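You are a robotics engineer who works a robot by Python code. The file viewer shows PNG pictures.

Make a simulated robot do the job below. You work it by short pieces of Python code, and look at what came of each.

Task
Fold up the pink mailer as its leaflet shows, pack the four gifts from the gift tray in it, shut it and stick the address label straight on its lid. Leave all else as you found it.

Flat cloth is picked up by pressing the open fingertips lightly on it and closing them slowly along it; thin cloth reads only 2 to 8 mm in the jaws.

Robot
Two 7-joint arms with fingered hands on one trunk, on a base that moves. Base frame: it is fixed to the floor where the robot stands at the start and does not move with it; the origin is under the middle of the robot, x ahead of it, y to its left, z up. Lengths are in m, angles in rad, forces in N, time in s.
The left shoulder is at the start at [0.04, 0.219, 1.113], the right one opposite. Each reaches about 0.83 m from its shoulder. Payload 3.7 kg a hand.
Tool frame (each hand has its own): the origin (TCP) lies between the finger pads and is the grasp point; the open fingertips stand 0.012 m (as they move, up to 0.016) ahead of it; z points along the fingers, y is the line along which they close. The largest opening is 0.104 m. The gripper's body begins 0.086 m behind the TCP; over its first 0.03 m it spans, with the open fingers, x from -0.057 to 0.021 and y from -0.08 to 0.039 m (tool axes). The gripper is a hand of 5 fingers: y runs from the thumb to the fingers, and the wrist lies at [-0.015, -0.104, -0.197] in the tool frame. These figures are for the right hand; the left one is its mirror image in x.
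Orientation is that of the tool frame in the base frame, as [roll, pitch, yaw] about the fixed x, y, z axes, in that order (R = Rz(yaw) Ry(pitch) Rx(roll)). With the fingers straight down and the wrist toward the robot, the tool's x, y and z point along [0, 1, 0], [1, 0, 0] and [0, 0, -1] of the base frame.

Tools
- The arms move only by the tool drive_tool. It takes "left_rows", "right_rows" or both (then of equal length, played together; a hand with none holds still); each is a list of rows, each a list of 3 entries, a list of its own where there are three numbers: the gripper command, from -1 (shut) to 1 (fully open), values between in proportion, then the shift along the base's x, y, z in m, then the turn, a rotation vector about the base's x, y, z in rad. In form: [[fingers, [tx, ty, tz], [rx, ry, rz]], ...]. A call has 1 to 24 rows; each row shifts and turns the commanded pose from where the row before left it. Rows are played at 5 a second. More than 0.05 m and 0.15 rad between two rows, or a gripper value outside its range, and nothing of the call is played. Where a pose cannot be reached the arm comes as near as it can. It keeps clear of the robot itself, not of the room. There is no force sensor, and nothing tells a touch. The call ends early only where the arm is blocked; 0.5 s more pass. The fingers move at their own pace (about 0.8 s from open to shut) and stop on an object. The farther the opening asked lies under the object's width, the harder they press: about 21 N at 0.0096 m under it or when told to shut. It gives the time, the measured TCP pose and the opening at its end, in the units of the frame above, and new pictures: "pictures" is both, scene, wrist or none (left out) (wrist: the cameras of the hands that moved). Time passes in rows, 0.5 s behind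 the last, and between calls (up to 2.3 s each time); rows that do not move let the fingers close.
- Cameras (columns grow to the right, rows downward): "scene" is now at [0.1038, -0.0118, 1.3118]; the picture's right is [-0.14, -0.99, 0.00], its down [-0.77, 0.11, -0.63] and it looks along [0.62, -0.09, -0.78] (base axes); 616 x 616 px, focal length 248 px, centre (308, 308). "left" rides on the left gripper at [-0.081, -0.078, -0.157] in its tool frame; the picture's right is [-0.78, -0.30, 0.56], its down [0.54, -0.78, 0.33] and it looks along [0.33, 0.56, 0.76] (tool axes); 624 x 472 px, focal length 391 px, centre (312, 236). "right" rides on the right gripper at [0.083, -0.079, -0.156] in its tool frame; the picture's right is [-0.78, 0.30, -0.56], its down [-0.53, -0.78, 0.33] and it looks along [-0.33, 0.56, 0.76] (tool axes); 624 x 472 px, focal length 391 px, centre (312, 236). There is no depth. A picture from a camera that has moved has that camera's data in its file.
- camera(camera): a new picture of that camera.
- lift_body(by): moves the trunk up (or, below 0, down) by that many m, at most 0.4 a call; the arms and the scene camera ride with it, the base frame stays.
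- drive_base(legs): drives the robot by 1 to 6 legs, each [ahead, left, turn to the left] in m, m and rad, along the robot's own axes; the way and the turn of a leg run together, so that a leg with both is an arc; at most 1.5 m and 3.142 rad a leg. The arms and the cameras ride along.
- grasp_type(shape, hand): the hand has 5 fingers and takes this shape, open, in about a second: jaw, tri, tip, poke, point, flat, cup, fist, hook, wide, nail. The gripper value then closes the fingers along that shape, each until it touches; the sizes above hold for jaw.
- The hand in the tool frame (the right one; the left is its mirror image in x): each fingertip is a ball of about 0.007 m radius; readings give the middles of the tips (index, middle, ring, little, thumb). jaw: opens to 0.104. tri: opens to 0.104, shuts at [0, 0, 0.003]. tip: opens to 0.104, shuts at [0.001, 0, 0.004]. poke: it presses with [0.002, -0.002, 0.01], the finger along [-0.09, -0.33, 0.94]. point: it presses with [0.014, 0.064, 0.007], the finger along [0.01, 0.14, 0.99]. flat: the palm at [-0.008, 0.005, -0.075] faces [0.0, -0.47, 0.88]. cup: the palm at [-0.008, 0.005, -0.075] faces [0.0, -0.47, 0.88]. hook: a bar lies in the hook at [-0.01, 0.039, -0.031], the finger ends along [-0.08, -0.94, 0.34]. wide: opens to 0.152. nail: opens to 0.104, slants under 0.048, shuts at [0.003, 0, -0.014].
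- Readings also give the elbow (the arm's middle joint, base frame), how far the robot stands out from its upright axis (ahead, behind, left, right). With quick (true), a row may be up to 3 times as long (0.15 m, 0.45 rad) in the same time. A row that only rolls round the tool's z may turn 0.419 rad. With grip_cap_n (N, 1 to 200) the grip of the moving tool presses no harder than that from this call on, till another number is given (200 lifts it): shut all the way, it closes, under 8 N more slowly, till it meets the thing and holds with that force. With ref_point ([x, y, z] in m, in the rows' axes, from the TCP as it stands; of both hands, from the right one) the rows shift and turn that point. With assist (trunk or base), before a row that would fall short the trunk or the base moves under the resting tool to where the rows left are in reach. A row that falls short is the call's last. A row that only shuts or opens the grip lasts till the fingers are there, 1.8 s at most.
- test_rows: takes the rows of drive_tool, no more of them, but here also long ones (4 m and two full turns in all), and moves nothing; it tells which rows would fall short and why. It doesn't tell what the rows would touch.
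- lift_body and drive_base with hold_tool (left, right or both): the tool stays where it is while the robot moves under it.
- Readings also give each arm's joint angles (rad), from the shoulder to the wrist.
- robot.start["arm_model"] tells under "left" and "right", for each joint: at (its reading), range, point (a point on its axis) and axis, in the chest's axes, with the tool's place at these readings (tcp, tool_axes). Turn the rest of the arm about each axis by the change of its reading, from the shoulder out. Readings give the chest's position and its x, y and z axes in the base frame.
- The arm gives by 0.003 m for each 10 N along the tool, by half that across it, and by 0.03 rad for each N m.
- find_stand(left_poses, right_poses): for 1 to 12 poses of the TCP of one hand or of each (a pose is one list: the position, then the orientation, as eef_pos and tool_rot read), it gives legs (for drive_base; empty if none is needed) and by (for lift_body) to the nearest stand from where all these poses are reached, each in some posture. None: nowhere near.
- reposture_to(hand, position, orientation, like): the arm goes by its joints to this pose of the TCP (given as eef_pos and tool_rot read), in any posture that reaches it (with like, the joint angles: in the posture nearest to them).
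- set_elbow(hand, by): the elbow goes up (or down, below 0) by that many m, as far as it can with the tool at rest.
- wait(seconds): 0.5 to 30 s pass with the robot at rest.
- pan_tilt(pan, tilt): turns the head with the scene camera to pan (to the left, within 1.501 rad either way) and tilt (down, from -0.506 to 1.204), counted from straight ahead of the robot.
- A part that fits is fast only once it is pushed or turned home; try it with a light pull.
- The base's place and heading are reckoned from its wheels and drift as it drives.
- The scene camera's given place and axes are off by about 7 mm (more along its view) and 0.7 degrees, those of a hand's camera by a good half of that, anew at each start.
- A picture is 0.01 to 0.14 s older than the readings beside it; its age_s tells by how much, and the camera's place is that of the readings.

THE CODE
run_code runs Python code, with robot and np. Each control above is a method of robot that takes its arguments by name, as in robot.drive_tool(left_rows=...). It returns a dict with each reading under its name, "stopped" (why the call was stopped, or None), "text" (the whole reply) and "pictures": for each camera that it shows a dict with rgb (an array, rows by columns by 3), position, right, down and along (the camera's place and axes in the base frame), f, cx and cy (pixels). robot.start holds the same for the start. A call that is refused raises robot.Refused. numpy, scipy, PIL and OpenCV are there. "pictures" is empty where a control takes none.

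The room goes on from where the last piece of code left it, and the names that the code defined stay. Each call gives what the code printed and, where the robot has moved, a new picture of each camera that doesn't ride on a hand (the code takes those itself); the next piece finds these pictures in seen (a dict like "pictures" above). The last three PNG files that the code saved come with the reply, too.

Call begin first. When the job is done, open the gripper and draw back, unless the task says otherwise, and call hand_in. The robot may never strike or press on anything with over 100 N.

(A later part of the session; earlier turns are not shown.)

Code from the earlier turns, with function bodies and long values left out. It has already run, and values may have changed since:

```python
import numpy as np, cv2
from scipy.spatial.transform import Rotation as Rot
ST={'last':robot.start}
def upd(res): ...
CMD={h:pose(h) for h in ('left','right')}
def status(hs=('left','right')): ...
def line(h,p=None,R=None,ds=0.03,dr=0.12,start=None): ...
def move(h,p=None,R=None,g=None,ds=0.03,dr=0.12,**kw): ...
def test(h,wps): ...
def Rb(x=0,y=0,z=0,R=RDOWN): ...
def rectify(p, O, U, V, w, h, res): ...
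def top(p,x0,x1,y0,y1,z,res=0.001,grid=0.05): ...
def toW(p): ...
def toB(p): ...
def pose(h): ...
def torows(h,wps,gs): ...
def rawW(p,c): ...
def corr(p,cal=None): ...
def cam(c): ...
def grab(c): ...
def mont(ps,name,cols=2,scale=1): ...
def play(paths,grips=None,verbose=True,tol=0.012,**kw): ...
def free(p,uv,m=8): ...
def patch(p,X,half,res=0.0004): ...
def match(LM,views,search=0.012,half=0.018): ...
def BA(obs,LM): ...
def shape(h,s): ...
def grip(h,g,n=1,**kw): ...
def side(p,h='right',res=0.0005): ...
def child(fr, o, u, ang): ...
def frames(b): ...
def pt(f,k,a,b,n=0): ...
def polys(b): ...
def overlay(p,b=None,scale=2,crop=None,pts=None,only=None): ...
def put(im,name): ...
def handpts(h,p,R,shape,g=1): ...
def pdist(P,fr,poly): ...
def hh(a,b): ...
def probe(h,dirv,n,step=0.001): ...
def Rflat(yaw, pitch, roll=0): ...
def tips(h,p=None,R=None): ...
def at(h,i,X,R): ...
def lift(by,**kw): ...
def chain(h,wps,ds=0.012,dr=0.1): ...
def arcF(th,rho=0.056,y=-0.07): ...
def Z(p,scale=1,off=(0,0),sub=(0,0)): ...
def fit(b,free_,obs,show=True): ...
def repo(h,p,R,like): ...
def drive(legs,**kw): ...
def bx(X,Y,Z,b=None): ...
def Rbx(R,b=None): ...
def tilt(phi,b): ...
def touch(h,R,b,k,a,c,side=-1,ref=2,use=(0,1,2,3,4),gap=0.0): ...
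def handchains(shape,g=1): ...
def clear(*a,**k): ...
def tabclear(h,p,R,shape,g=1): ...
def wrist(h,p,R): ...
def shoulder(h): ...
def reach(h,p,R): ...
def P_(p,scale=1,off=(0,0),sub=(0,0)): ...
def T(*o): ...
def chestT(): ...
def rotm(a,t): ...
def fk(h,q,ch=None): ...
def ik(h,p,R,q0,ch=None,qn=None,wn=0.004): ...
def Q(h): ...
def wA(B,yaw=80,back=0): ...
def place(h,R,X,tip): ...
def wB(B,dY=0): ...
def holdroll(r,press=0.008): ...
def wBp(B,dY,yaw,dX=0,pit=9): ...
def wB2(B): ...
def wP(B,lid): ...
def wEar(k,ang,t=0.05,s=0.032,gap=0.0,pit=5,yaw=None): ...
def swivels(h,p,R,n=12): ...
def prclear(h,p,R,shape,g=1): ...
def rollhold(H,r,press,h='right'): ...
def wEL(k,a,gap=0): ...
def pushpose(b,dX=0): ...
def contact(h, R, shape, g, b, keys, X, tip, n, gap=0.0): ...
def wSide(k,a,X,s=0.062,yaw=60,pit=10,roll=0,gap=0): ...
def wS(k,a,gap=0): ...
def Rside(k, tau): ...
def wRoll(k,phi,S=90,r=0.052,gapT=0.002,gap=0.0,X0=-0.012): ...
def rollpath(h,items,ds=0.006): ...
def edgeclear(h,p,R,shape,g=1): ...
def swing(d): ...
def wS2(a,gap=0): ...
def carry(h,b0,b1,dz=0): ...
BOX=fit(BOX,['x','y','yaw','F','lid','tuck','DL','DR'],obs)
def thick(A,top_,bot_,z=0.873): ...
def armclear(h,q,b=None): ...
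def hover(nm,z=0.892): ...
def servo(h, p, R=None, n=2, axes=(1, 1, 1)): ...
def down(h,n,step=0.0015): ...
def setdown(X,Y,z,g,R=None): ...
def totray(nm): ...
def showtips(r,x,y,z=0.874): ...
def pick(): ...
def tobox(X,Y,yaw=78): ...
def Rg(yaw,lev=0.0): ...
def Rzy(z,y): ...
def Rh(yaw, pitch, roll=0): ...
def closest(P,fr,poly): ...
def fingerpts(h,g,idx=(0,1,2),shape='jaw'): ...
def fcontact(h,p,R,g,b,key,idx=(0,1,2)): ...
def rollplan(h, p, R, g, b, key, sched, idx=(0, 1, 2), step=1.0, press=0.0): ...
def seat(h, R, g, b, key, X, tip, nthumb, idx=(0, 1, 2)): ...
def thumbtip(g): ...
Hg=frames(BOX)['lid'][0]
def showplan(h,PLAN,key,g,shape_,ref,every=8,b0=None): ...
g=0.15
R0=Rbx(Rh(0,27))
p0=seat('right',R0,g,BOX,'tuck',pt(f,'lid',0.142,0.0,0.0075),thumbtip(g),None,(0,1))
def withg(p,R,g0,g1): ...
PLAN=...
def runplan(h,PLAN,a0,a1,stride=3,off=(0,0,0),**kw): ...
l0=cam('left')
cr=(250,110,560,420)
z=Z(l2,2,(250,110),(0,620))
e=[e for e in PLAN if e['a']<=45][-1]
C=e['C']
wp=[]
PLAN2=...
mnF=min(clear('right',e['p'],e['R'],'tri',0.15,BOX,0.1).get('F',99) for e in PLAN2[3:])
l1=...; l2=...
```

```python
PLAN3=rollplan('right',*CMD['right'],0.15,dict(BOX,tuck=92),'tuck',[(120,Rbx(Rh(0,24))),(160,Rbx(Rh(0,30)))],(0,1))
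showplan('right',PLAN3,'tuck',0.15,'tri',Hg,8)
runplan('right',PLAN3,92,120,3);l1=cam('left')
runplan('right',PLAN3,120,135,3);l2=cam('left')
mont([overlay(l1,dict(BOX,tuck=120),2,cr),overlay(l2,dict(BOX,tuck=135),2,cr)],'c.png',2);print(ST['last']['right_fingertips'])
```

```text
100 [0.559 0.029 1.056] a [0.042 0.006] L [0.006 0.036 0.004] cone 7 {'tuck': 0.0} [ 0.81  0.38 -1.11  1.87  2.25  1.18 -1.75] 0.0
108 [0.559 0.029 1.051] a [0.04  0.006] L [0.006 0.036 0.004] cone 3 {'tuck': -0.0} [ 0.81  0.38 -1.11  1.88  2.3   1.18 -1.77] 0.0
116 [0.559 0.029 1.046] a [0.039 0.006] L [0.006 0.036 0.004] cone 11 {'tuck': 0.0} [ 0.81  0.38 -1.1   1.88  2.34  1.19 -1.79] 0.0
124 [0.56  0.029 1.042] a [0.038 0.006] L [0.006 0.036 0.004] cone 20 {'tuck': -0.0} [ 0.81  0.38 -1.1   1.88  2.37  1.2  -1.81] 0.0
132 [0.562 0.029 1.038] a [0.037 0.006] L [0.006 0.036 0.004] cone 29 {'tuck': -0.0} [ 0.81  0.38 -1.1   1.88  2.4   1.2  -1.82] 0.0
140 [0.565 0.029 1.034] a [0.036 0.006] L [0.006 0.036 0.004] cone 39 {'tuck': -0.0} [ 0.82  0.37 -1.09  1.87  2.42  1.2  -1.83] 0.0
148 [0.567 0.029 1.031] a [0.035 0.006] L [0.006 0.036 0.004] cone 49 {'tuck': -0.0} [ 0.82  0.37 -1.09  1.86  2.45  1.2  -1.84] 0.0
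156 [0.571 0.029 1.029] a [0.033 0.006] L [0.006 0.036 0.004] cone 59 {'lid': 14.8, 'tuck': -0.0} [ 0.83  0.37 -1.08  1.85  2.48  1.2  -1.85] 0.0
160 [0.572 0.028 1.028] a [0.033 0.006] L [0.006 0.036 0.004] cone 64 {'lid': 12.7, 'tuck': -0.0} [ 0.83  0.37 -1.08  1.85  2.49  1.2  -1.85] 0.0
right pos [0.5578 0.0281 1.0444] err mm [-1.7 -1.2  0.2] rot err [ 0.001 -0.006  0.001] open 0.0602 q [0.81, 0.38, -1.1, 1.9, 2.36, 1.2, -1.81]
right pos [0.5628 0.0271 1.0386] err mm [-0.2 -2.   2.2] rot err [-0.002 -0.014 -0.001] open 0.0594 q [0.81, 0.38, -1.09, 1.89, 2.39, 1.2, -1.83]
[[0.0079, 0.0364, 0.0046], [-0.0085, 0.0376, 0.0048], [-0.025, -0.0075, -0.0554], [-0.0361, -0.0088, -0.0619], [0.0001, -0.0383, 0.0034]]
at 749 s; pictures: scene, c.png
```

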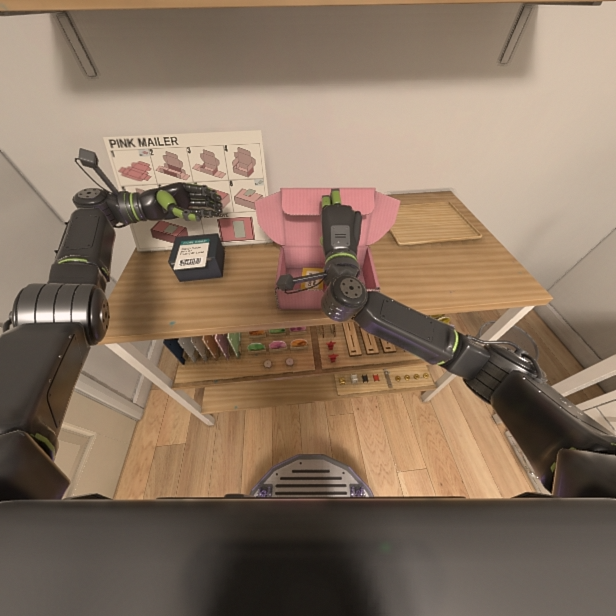

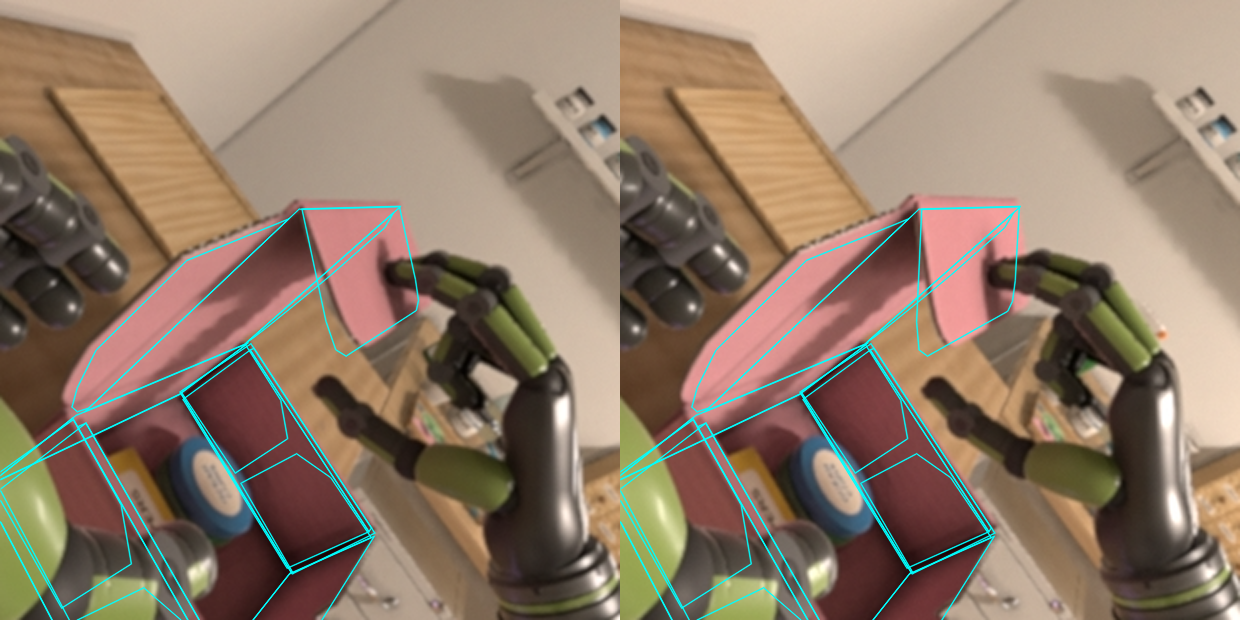

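```python
runplan('right',PLAN3,135,147,3,off=(-0.001,0,-0.0015));l1=cam('left')
E=[e for e in PLAN3 if e['a']<=147][::-1][::5]+[e for e in PLAN2 if e['a']>=78][::-1][::5]
play({'right':[(e['p']+e['n']*0.002,e['R']) for e in E]})
move('right',CMD['right'][0]+[-0.05,0,0.012],ds=0.012)
upd(robot.wait(seconds=1))
l2=cam('left')
mont([overlay(l1,dict(BOX,tuck=137),3,(330,160,520,350)),overlay(l2,dict(BOX,tuck=95),3,(330,160,520,350))],'c.png',2)
```

```text
right pos [0.5659 0.0276 1.0313] err mm [-0.2 -1.2  1.2] rot err [-0.001 -0.012  0.006] open 0.0596 q [0.81, 0.38, -1.09, 1.88, 2.42, 1.19, -1.83]
right pos [0.5654 0.0266 1.0691] err mm [ 0.1 -2.4 -0.7] rot err [ 0.001  0.001 -0.004] open 0.0595 q [0.8, 0.38, -1.13, 1.81, 2.07, 1.14, -1.61]
right pos [0.5173 0.028  1.0827] err mm [ 2.  -0.9  0.9] rot err [ 0.001  0.003 -0.002] open 0.0595 q [0.77, 0.42, -1.15, 2.0, 2.09, 1.24, -1.74]
at 756 s; pictures: scene, c.png
```

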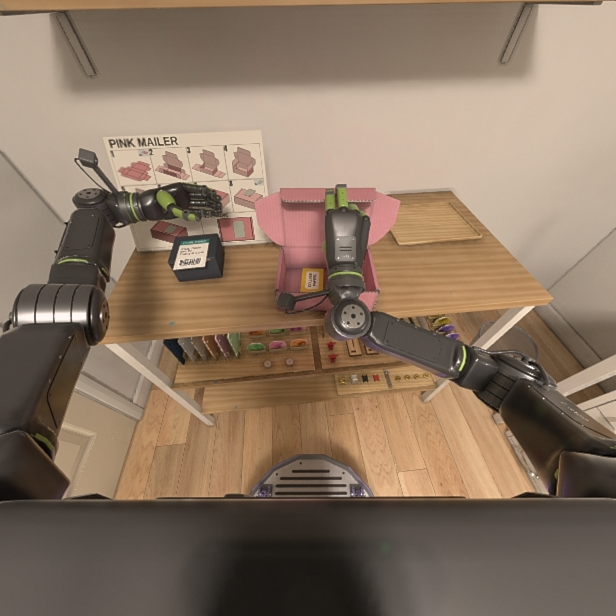

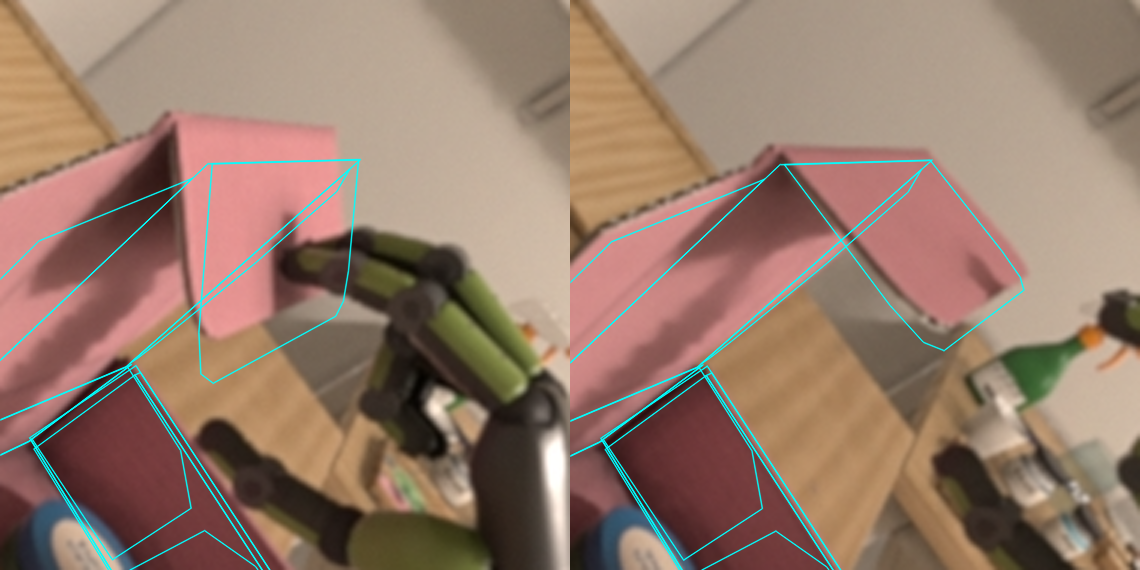

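```python
s=cam('scene')
z=Z(l2,3,(330,160),(570,0))
BOX=fit(dict(BOX,tuck=92),['lid','tuck'],[z('lid',.148,.106,776,156),z('lid',.148,-.106,928,156),z('tuck',.0665,.084,946,330),z('tuck',.0665,-.084,1024,281)])
def RLID(b=None):
    O,U,V,N=frames(b or BOX)['lid'];return Rot.from_matrix(np.c_[-N,V,U])
print(np.round(RLID().as_matrix(),2))
f=frames(BOX)
RLp=RLID()*Rh(-88,8,-90);PLp=pt(f,'DL',0.014,-0.105,-0.001)
for gg in (0.2,-1): print(clear('left',PLp,RLp,'jaw',gg,BOX,0.02),prclear('left',PLp,RLp,'jaw',gg))
print(np.round(ik('left',PLp,RLp,Q('left'))[0],2),reach('left',PLp,RLp))
def flapplan(h,b,g=0.1,s0=0.095):
    k,sg=('DR',1) if h=='right' else ('DL',-1);f=frames(b)
    RR=lambda yaw:RLID(b)*Rh(sg*yaw,0,sg*90)
    R0=RR(20);X=pt(f,'lid',s0,-sg*0.098,0.0075)
    p0=seat(h,R0,g,b,k,X,thumbtip(g),None,(0,1))
    th=p0+R0.apply(thumbtip(g));print('thumb c',(th-f['lid'][0])@f['lid'][2],'w',(th-f['lid'][0])@f['lid'][3])
    a0=b[k]
    P=rollplan(h,p0,R0,g,b,k,[(a0+22,RR(2)),(a0+45,RR(-15)),(62,RR(-12)),(80,RR(0)),(100,RR(12)),(125,RR(22)),(160,RR(30))],(0,1))
    return p0,R0,P
p0,R0,PF=flapplan('right',BOX)
showplan('right',PF,'DR',0.1,'tri',PLp,10)
print(min(hh(('right',e['p'],e['R'],'tri',0.1),('left',PLp,RLp,'jaw',-1)) for e in PF[::5]))
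```

```text
{'lid': -5.4, 'tuck': 93.2} res [1.2 0.5 1.7 0.7]
[[ 0.99  0.07  0.13]
 [-0.07  1.   -0.01]
 [-0.13  0.    0.99]]
{} 65.0
{'lid': 2.8, 'DL': -4.0} 65.0
[ 0.81  0.28 -0.24  1.27  1.36 -0.98  0.74] 0.516
thumb c -0.09908205131657542 w 0.007428890155445708
6 [ 0.599 -0.108  1.031] a [0.064 0.102] L [ 0.007  0.042 -0.005] cone 45 {'lid': 1.2, 'DR': 0.2} [ 0.55  0.14 -0.48  1.77  2.4   1.24 -0.75] 0.0
16 [ 0.594 -0.106  1.031] a [0.064 0.102] L [ 0.007  0.042 -0.004] cone 45 {'lid': 2.1, 'DR': 0.2} [ 0.57  0.07 -0.52  1.71  2.24  1.36 -0.71] 0.0
26 [ 0.588 -0.103  1.032] a [0.064 0.102] L [ 0.007  0.042 -0.004] cone 39 {'lid': 3.4, 'DR': 0.2} [ 0.61 -0.   -0.55  1.63  2.11  1.47 -0.66] 0.0
36 [ 0.583 -0.099  1.033] a [0.064 0.102] L [ 0.007  0.042 -0.004] cone 34 {'lid': 4.4, 'DR': 0.2} [ 0.65 -0.07 -0.57  1.52  2.    1.58 -0.62] 0.0
46 [ 0.576 -0.092  1.034] a [0.064 0.102] L [ 0.007  0.042 -0.004] cone 32 {'lid': 9.6, 'DR': 0.2} [ 0.66 -0.1  -0.59  1.48  1.95  1.64 -0.61] 0.0
56 [ 0.569 -0.083  1.035] a [0.064 0.102] L [ 0.007  0.042 -0.004] cone 34 {'DR': 0.1} [ 0.64 -0.1  -0.6   1.53  1.95  1.64 -0.62] 0.0
66 [ 0.562 -0.072  1.036] a [0.054 0.084] L [-0.011  0.035  0.004] cone 36 {'DR': 0.0} [ 0.61 -0.09 -0.62  1.6   1.98  1.62 -0.65] 0.0
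76 [ 0.556 -0.063  1.037] a [0.052 0.084] L [-0.011  0.035  0.004] cone 26 {'DR': 0.0} [ 0.56 -0.05 -0.63  1.72  2.05  1.56 -0.7 ] 0.0
86 [ 0.552 -0.054  1.037] a [0.05  0.101] L [0.006 0.035 0.004] cone 16 {'DR': -0.0} [ 0.53 -0.01 -0.63  1.81  2.14  1.5  -0.74] 0.0
96 [ 0.55  -0.046  1.038] a [0.048 0.101] L [0.006 0.035 0.004] cone 6 {'DR': -0.0} [ 0.5   0.03 -0.63  1.88  2.23  1.44 -0.76] 0.0
106 [ 0.549 -0.039  1.038] a [0.046 0.084] L [-0.011  0.035  0.004] cone 7 {'DR': -0.0} [ 0.49  0.06 -0.62  1.92  2.31  1.39 -0.78] 0.0
116 [ 0.55  -0.033  1.038] a [0.044 0.101] L [0.006 0.035 0.004] cone 15 {'DR': 0.0} [ 0.48  0.09 -0.61  1.95  2.38  1.34 -0.8 ] 0.0
126 [ 0.552 -0.028  1.038] a [0.043 0.101] L [0.006 0.035 0.004] cone 26 {'DR': 0.0} [ 0.48  0.12 -0.6   1.96  2.45  1.29 -0.81] 0.0
136 [ 0.556 -0.023  1.037] a [0.041 0.101] L [0.006 0.035 0.004] cone 37 {'DR': 0.0} [ 0.48  0.13 -0.6   1.96  2.5   1.26 -0.81] 0.0
146 [ 0.561 -0.019  1.037] a [0.04  0.101] L [0.006 0.035 0.004] cone 49 {'DR': -0.0} [ 0.49  0.14 -0.59  1.95  2.54  1.22 -0.82] 0.0
156 [ 0.566 -0.017  1.036] a [0.038 0.101] L [0.006 0.035 0.004] cone 60 {'DR': -0.0} [ 0.5   0.16 -0.58  1.94  2.59  1.18 -0.82] 0.0
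160 [ 0.568 -0.017  1.036] a [0.038 0.084] L [-0.011  0.035  0.004] cone 65 {'lid': 14.3, 'DR': 0.0} [ 0.5   0.17 -0.58  1.94  2.61  1.17 -0.82] 0.0
127.9
at 756 s; pictures: none, as the robot has not moved
```

```python
def flapplan(h,b,g=0.12,s0=0.095,y0=23):
    k,sg=('DR',1) if h=='right' else ('DL',-1);f=frames(b)
    RR=lambda yaw:RLID(b)*Rh(sg*yaw,0,sg*90)
    R0=RR(y0);X=pt(f,'lid',s0,-sg*0.098,0.0075)
    p0=seat(h,R0,g,b,k,X,thumbtip(g),None,(0,1))
    th=p0+R0.apply(thumbtip(g));print('thumb c',(th-f['lid'][0])@f['lid'][2],'w',(th-f['lid'][0])@f['lid'][3])
    a0=b[k]
    P=rollplan(h,p0,R0,g,b,k,[(a0+22,RR(y0-19)),(a0+45,RR(y0-39)),(62,RR(-14)),(80,RR(-2)),(100,RR(10)),(125,RR(20)),(160,RR(28))],(0,1))
    return p0,R0,P
p0,R0,PF=flapplan('right',BOX)
showplan('right',PF,'DR',0.12,'tri',PLp,15)
pA=withg(p0,R0,0.12,0.5);fw=RLID().apply([1,0,0])
wr=chain('right',[((0.50,-0.04,1.06),RLID()*Rh(12,8,45)),(pA-0.085*fw,R0)],0.02,0.12)
zl=RLp.apply([0,0,1])
wl=chain('left',[(PLp-0.085*zl,RLp)],0.02,0.1)
print([clear('right',p,R,'tri',0.5,BOX,0.015) for p,R in wr[::2]])
print([clear('left',p,R,'jaw',0.1,BOX,0.015) for p,R in wl],min(prclear('left',p,R,'jaw',0.1) for p,R in wl))
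a=test('right',wr);b_=test('left',wl)
```

```text
thumb c -0.09702596046730058 w 0.0075640115664565135
11 [ 0.599 -0.105  1.031] a [0.064 0.102] L [ 0.007  0.045 -0.013] cone 18 {'lid': 0.5, 'DR': 0.2} [ 0.56  0.13 -0.5   1.75  2.37  1.27 -0.74] 0.0
26 [ 0.592 -0.102  1.032] a [0.064 0.102] L [ 0.007  0.045 -0.013] cone 8 {'lid': 0.1, 'DR': 0.2} [ 0.61  0.01 -0.56  1.62  2.13  1.46 -0.66] 0.0
41 [ 0.585 -0.097  1.033] a [0.064 0.102] L [ 0.007  0.045 -0.013] cone 2 {'lid': -1.1, 'DR': 0.2} [ 0.7  -0.1  -0.59  1.42  1.96  1.65 -0.57] 0.0
56 [ 0.574 -0.084  1.034] a [0.064 0.102] L [ 0.007  0.045 -0.013] cone 1 {'lid': 11.9, 'DR': 0.1} [ 0.67 -0.11 -0.61  1.47  1.95  1.66 -0.6 ] 0.0
71 [ 0.564 -0.066  1.036] a [0.049 0.101] L [0.006 0.036 0.004] cone 30 {'DR': 0.0} [ 0.62 -0.08 -0.64  1.6   2.    1.62 -0.65] 0.0
86 [ 0.557 -0.053  1.037] a [0.046 0.084] L [-0.011  0.036  0.004] cone 16 {'DR': 0.0} [ 0.56 -0.02 -0.65  1.76  2.12  1.53 -0.71] 0.0
101 [ 0.554 -0.043  1.037] a [0.043 0.101] L [0.006 0.036 0.004] cone 1 {'DR': 0.0} [ 0.52  0.04 -0.64  1.87  2.25  1.44 -0.75] 0.0
116 [ 0.554 -0.034  1.037] a [0.041 0.101] L [0.006 0.036 0.004] cone 16 {'DR': 0.0} [ 0.5   0.08 -0.63  1.91  2.35  1.37 -0.77] 0.0
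131 [ 0.558 -0.027  1.037] a [0.038 0.084] L [-0.011  0.036  0.004] cone 33 {'DR': -0.0} [ 0.5   0.12 -0.62  1.93  2.44  1.31 -0.78] 0.0
146 [ 0.563 -0.022  1.036] a [0.036 0.101] L [0.006 0.036 0.004] cone 49 {'DR': -0.0} [ 0.51  0.14 -0.61  1.93  2.51  1.25 -0.79] 0.0
160 [ 0.569 -0.019  1.035] a [0.034 0.101] L [0.006 0.036 0.004] cone 66 {'lid': 13.0, 'DR': 0.0} [ 0.51  0.17 -0.6   1.92  2.58  1.2  -0.8 ] 0.0
[{}, {}, {}, {}, {}, {}, {}]
[{}, {}, {}, {}, {}] 57.4
every row is in reach
right fingertips at the last pose, as now bent (base frame): [[0.668, -0.399, 1.046], [0.665, -0.399, 1.029], [0.591, -0.386, 1.023], [0.583, -0.388, 1.013], [0.633, -0.332, 1.042]]
every row is in reach
left fingertips at the last pose, as now bent (base frame): [[0.742, -0.019, 1.052], [0.739, -0.017, 1.036], [0.738, -0.01, 1.02], [0.736, 0.003, 1.006], [0.667, -0.024, 1.057]]
at 756 s; pictures: scene
```

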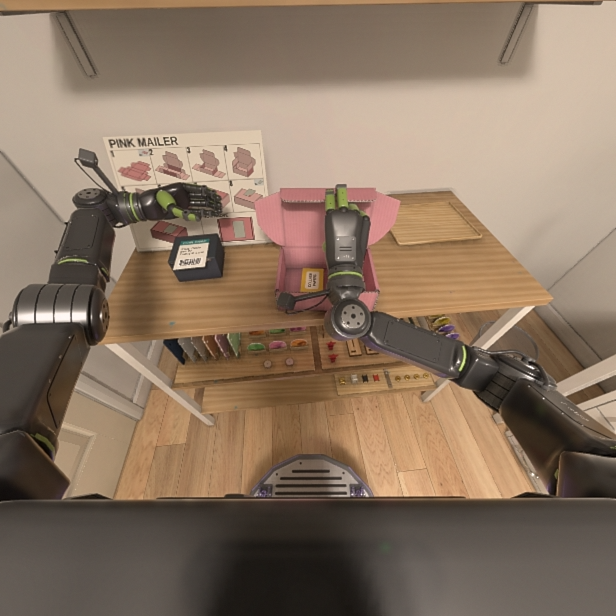

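```python
play({'right':wr,'left':wl},{'right':0.5,'left':-0.2})
move('left',PLp,ds=0.012);servo('left',PLp)
l=cam('left');r=cam('right');s=cam('scene')
put(overlay(l,BOX,2),'a.png');put(overlay(r,BOX,2),'b.png');put(overlay(s,BOX,4,(210,150,450,330)),'c.png')
```

```text
right pos [ 0.528  -0.1123  1.0401] err mm [ 1.5 -2.6 -0.3] rot err [0.    0.003 0.   ] open 0.0765 q [0.42, 0.41, -0.52, 2.14, 2.68, 1.28, -0.76]
left pos [0.6274 0.2283 1.0517] err mm [-0.7 -0.9 -0.3] rot err [ 0.004 -0.002 -0.005] open 0.0422 q [0.86, 0.5, -0.31, 1.2, 1.65, -1.0, 0.63]
left pos [0.6238 0.1432 1.0414] err mm [ 0.3 -1.9  1.6] rot err [ 0.004 -0.002 -0.005] open 0.0422 q [0.85, 0.38, -0.4, 1.27, 1.5, -0.87, 0.76]
servo [0.6234 0.143  1.0405] cmd [0.6229 0.146  1.0398]
at 763 s; pictures: scene, a.png, b.png, c.png
```

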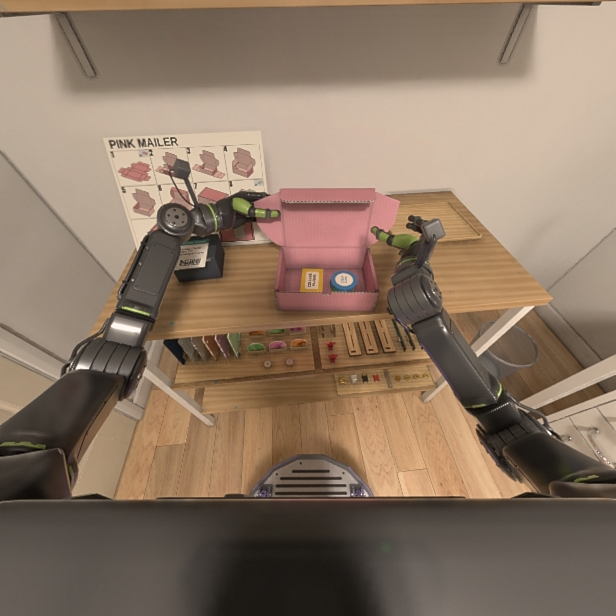

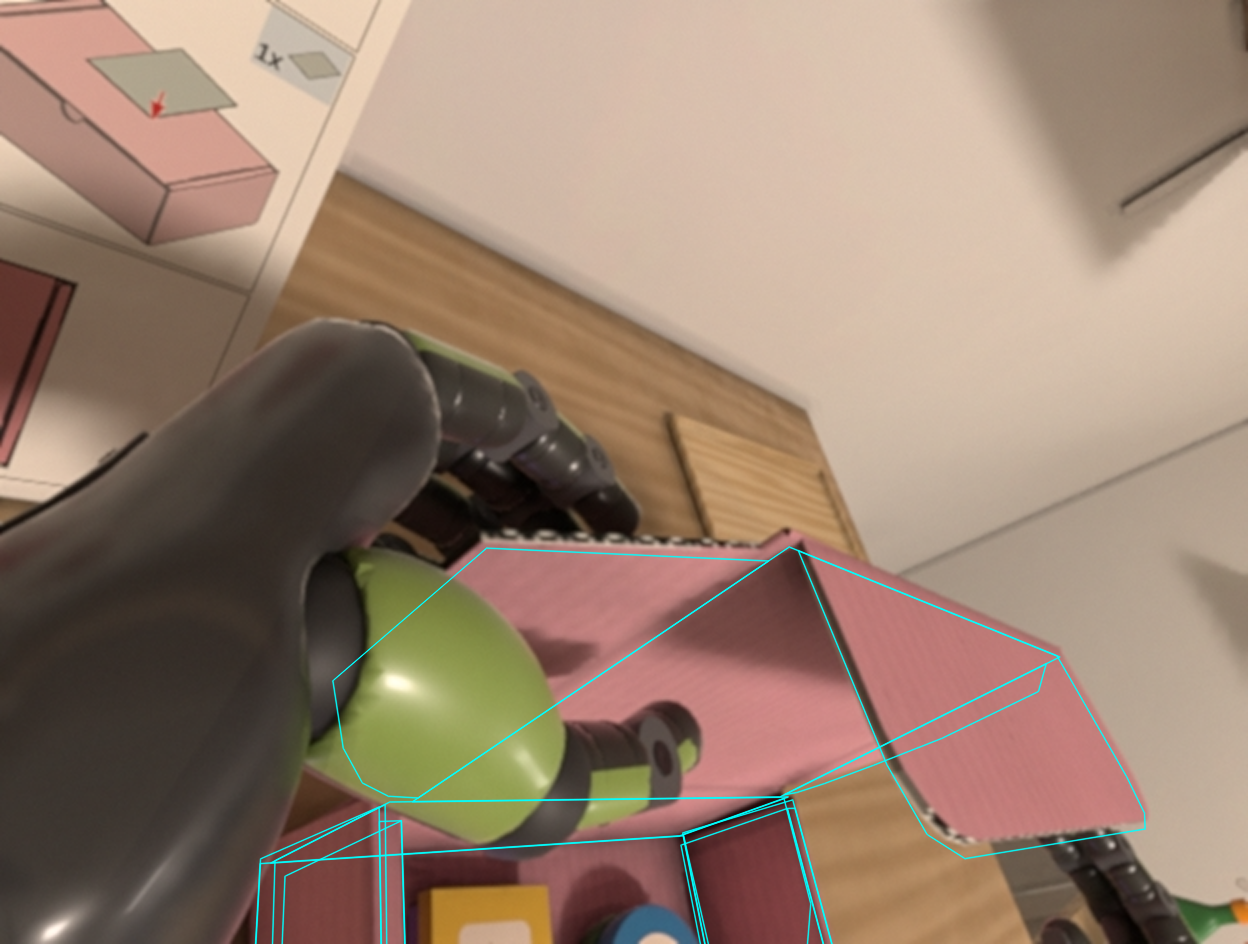

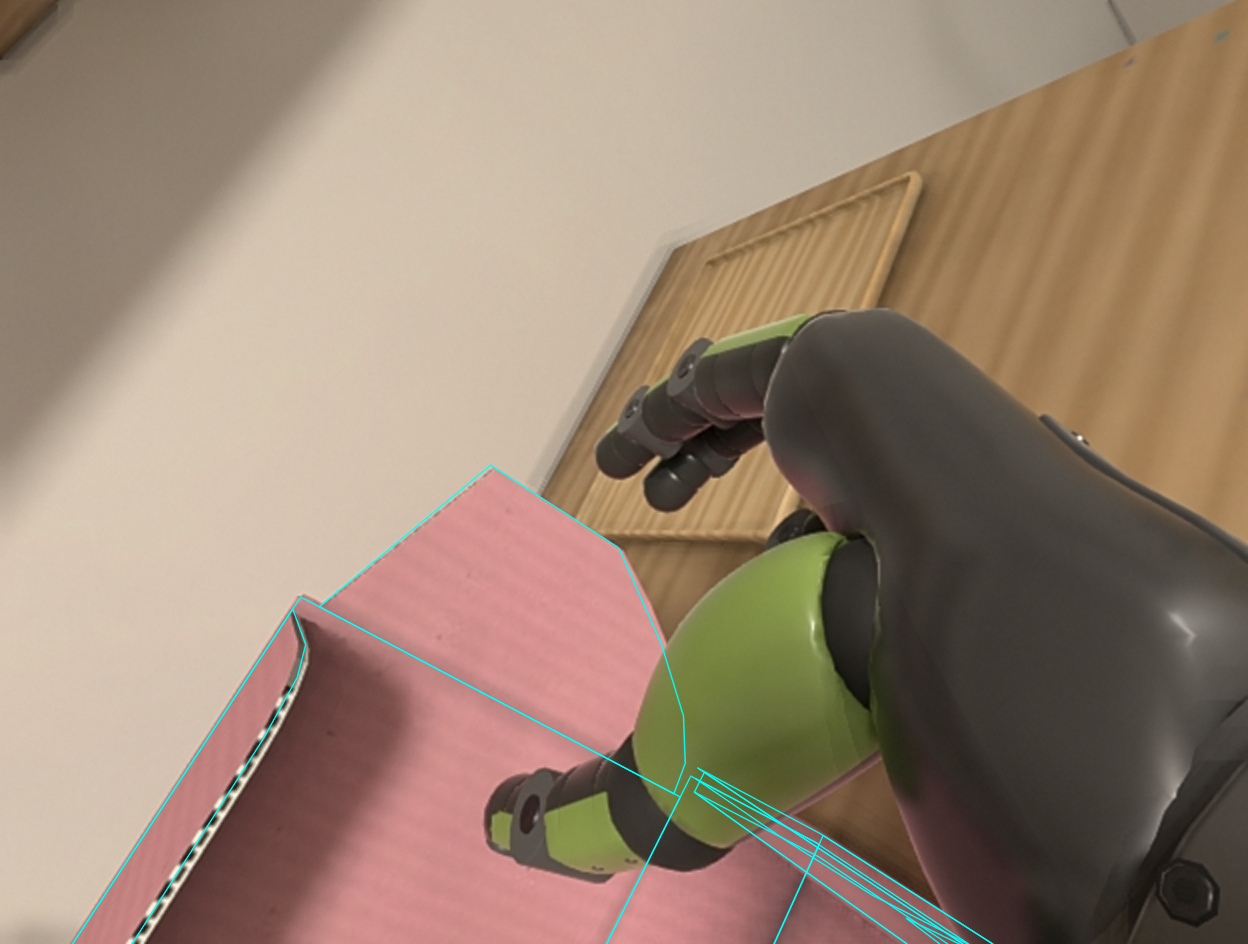

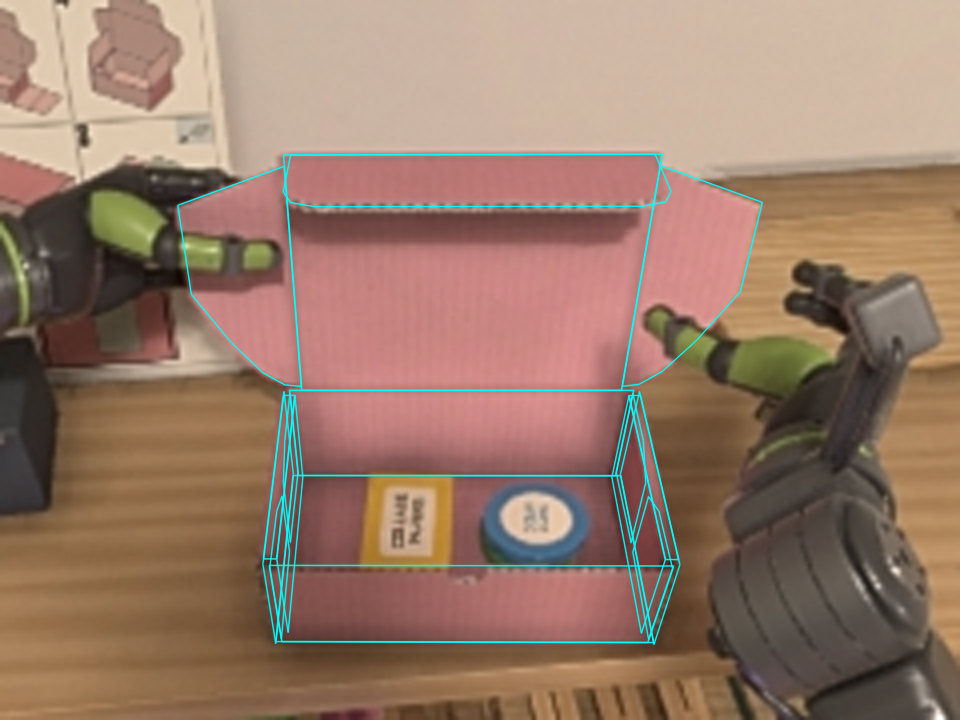

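```python
grip('left',-1,3)
move('right',pA-0.004*fw,ds=0.012);servo('right',pA-0.002*fw)
play(*rollpath('right',[(p0,R0,0.12)],0.003))
r0=cam('right')
E=[e for e in PF if e['a']<=80][::4]
tt=test('right',[(e['p'],e['R']) for e in E])
if 'every row' in tt['text']:
    runplan('right',PF,-4,19,3);r1=cam('right')
    runplan('right',PF,19,42,3);r2=cam('right');s=cam('scene');status(('left',))
    mont([overlay(r0,BOX,1),overlay(r1,dict(BOX,DR=19),1),overlay(r2,dict(BOX,DR=42),1)],'b.png',2);put(overlay(s,dict(BOX,DR=42),4,(210,150,450,330)),'c.png')
```

```text
grip -1 0.0002 [[-0.0064, 0.0047, 0.0039], [0.0102, 0.0042, 0.0039], [0.0273, 0.0043, -0.0001], [0.0432, 0.0024, -0.0117], [-0.0003, -0.0084, 0.003]]
right pos [ 0.6081 -0.1176  1.0277] err mm [ 1.6 -2.2 -1.9] rot err [-0.001  0.001 -0.001] open 0.0765 q [0.56, 0.35, -0.52, 1.82, 2.69, 1.1, -0.72]
servo [ 0.6087 -0.1133  1.0284] cmd [ 0.6072 -0.1118  1.0295]
right pos [ 0.6076 -0.1085  1.0291] err mm [ 0.3 -2.3 -0.5] rot err [-0.001  0.001 -0.001] open 0.0615 q [0.57, 0.33, -0.53, 1.81, 2.67, 1.12, -0.72]
every row is in reach
right fingertips at the last pose, as now bent (base frame): [[0.679, -0.352, 1.044], [0.676, -0.351, 1.027], [0.615, -0.307, 1.019], [0.608, -0.306, 1.009], [0.677, -0.28, 1.036]]
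right pos [ 0.5964 -0.1062  1.0322] err mm [ 0.8 -1.9  1. ] rot err [ 0.003 -0.002  0.005] open 0.0593 q [0.61, 0.13, -0.59, 1.71, 2.3, 1.41, -0.65]
right pos [ 0.5853 -0.0983  1.034 ] err mm [-0.2 -1.1  1.4] rot err [-0.004 -0.001  0.006] open 0.0586 q [0.73, -0.04, -0.66, 1.43, 2.03, 1.71, -0.55]
left pos [0.6241 0.146  1.0402] err mm [1.2 0.1 0.4] rot err [-0.    -0.005 -0.004] open 0.0002 q [0.84, 0.38, -0.4, 1.27, 1.5, -0.87, 0.76]
at 773 s; pictures: scene, b.png, c.png
```

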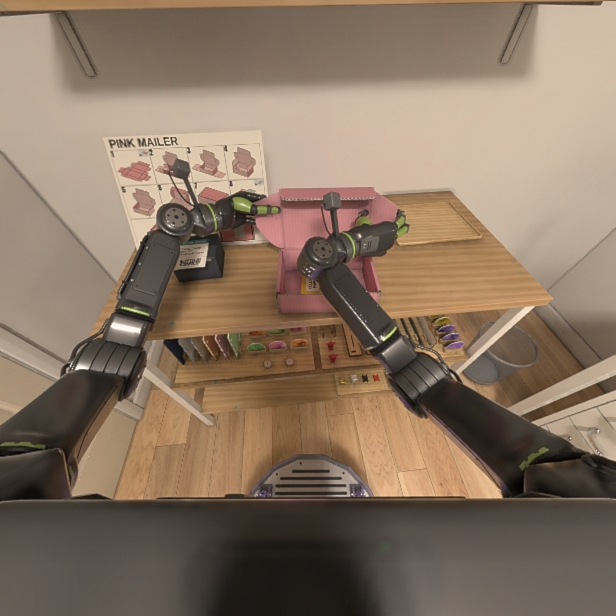

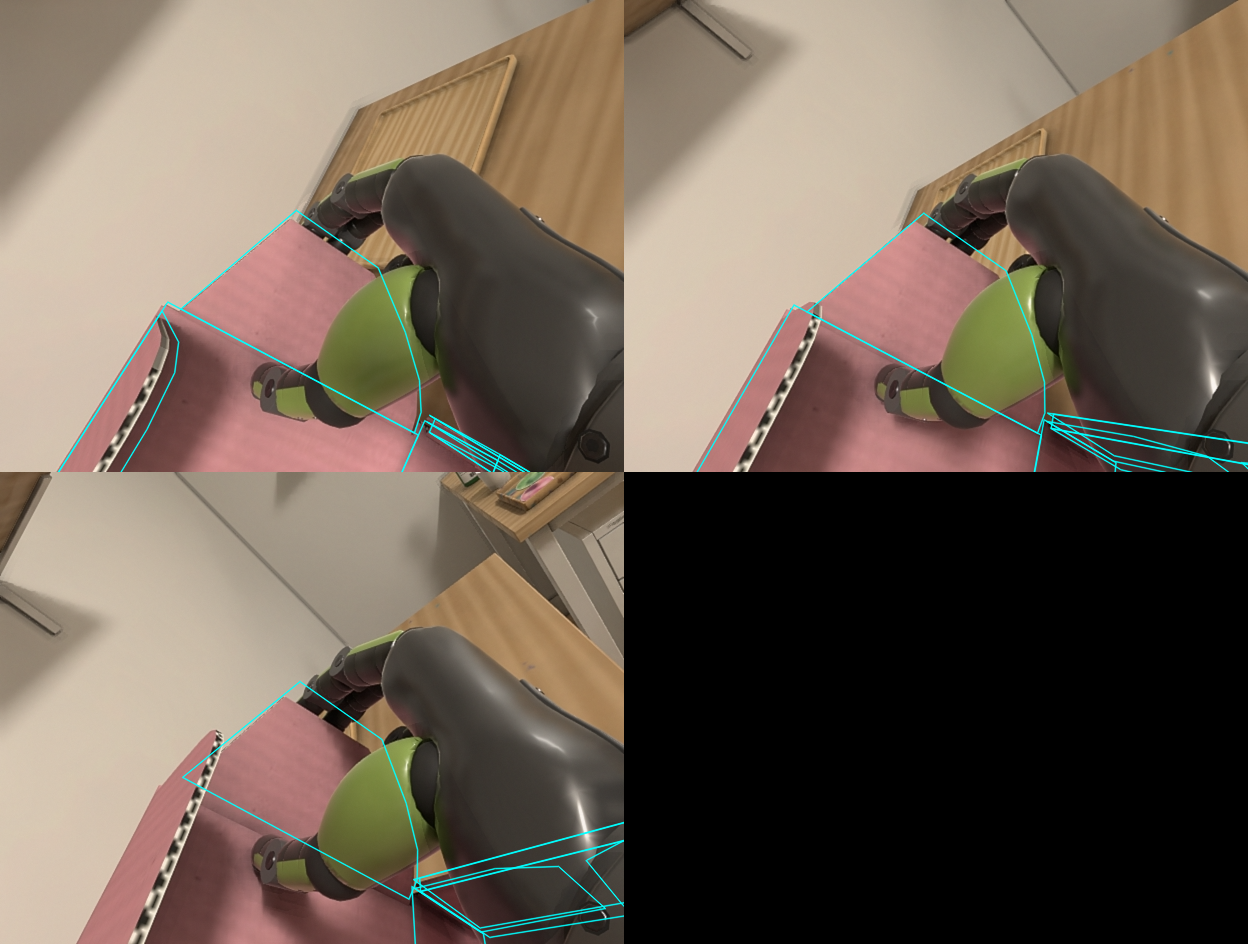

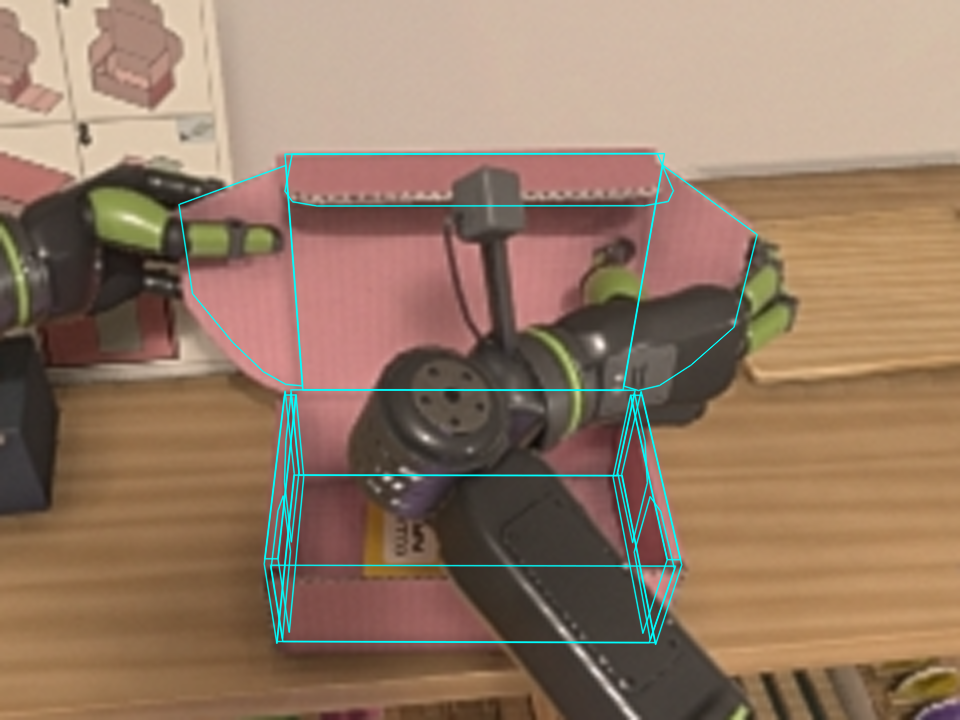

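```python
print(ST['last']['left_fingertips'])
off=np.array([0,0.004,0])
runplan('right',PF,42,70,3,off=off);r1=cam('right');s1=cam('scene')
runplan('right',PF,70,100,3,off=off);r2=cam('right');s=cam('scene');l=cam('left');status(('left',))
mont([overlay(r1,dict(BOX,DR=70),1),overlay(r2,dict(BOX,DR=100),1),overlay(l,dict(BOX,DR=100),1)],'b.png',2);put(overlay(s,dict(BOX,DR=100),4,(210,150,450,330)),'c.png')
```

```text
[[-0.0055, 0.0052, 0.003], [0.0121, 0.0037, 0.0041], [0.027, 0.0039, -0.0013], [0.043, 0.0028, -0.0117], [-0.0003, -0.0084, 0.003]]
right pos [ 0.5658 -0.0637  1.036 ] err mm [ 1.1 -0.6  0.3] rot err [-0.     0.005 -0.003] open 0.0582 q [0.7, 0.0, -0.77, 1.59, 2.12, 1.75, -0.58]
right pos [ 0.5551 -0.0411  1.0376] err mm [ 1.4 -1.7  0.3] rot err [-0.004  0.001 -0.005] open 0.0584 q [0.61, 0.14, -0.77, 1.86, 2.33, 1.56, -0.65]
left pos [0.6246 0.1453 1.0394] err mm [ 1.7 -0.7 -0.4] rot err [ 0.002 -0.004 -0.004] open 0.0002 q [0.84, 0.38, -0.4, 1.28, 1.5, -0.87, 0.76]
at 778 s; pictures: scene, b.png, c.png
```

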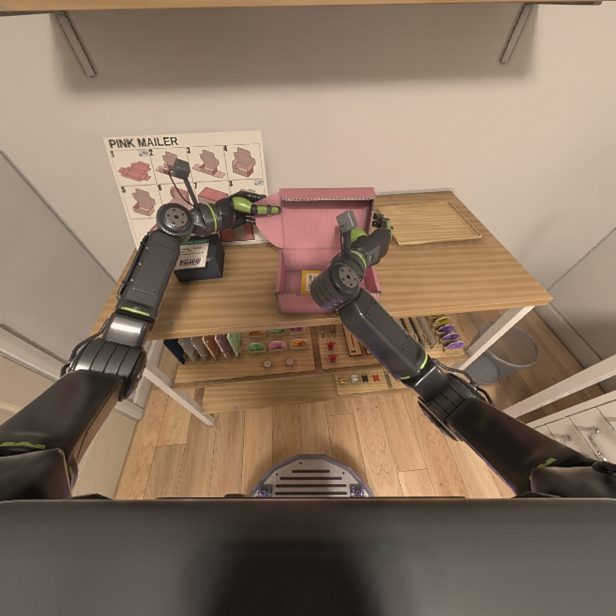

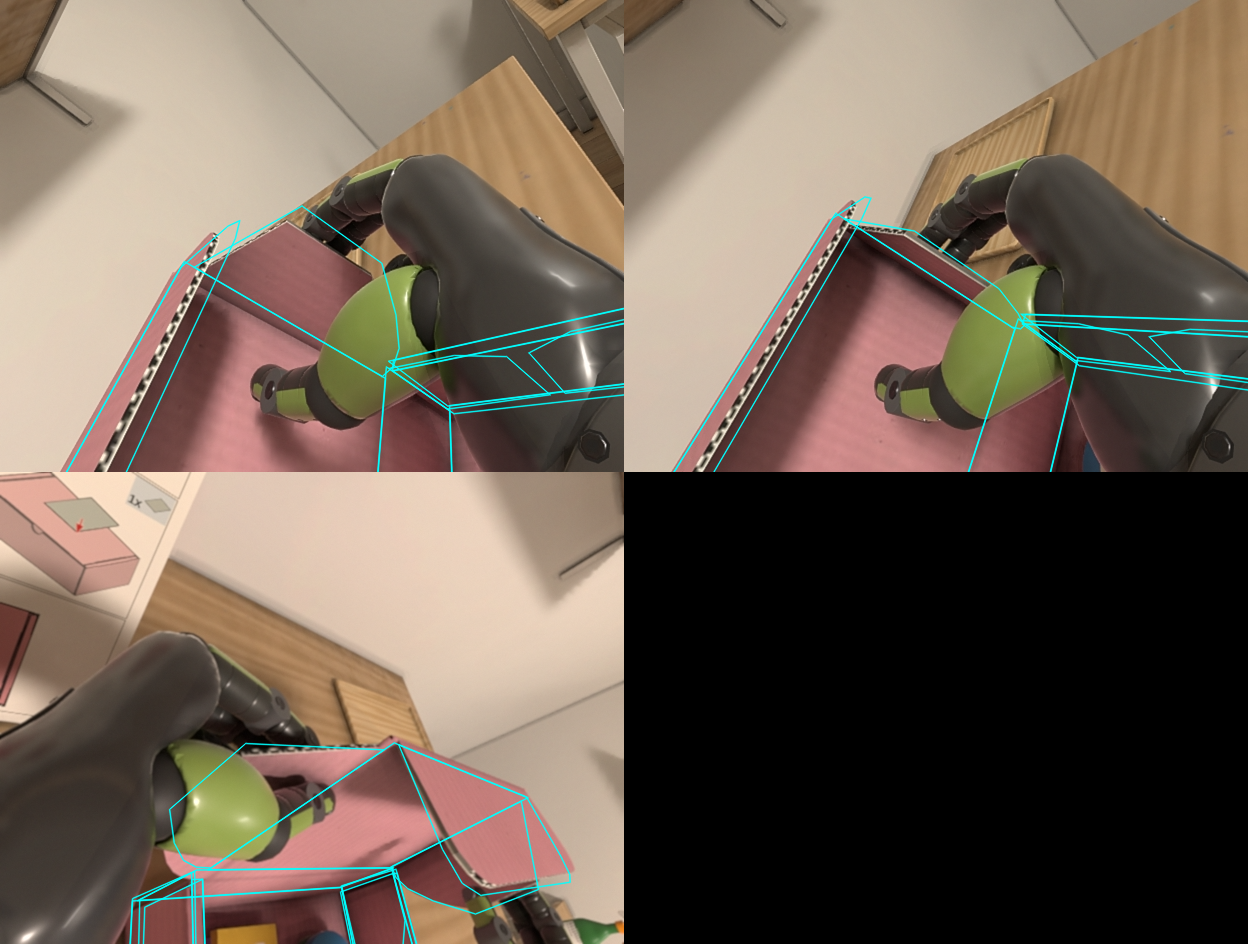

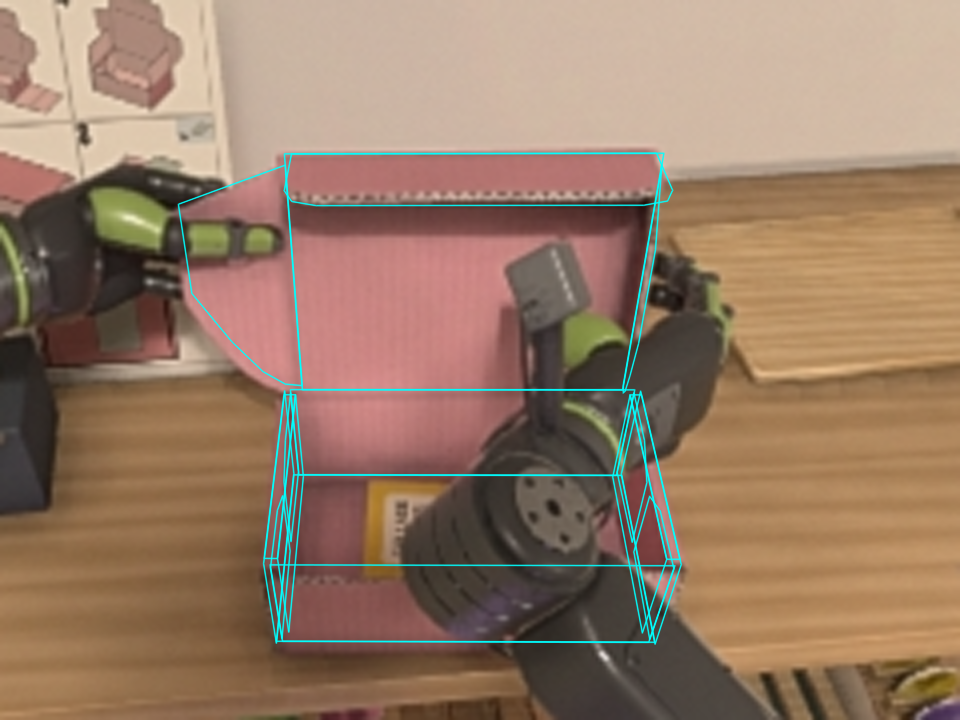

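```python
runplan('right',PF,100,125,3,off=off+[0,0.001,0]);r1=cam('right')
runplan('right',PF,125,143,3,off=off+[-0.002,0.003,0]);r2=cam('right');s=cam('scene');l=cam('left');status(('left',))
mont([overlay(r1,dict(BOX,DR=125),2,(100,140,400,440)),overlay(r2,dict(BOX,DR=140),2,(100,140,400,440)),overlay(l,dict(BOX,DR=140),1)],'b.png',2);put(overlay(s,dict(BOX,DR=140),4,(210,150,450,330)),'c.png')
```

```text
right pos [ 0.5552 -0.0265  1.0379] err mm [-0.8 -2.1  0.7] rot err [ 0.002 -0.001 -0.003] open 0.0588 q [0.58, 0.2, -0.74, 1.93, 2.47, 1.42, -0.67]
right pos [ 0.5608 -0.0165  1.0376] err mm [ 0.6 -1.1  1.2] rot err [-0.003 -0.001 -0.003] open 0.0583 q [0.58, 0.22, -0.74, 1.94, 2.53, 1.36, -0.68]
left pos [0.6235 0.1457 1.0407] err mm [ 0.6 -0.2  0.9] rot err [ 0.    -0.004 -0.001] open 0.0002 q [0.84, 0.39, -0.4, 1.28, 1.5, -0.87, 0.76]
at 782 s; pictures: scene, b.png, c.png
```

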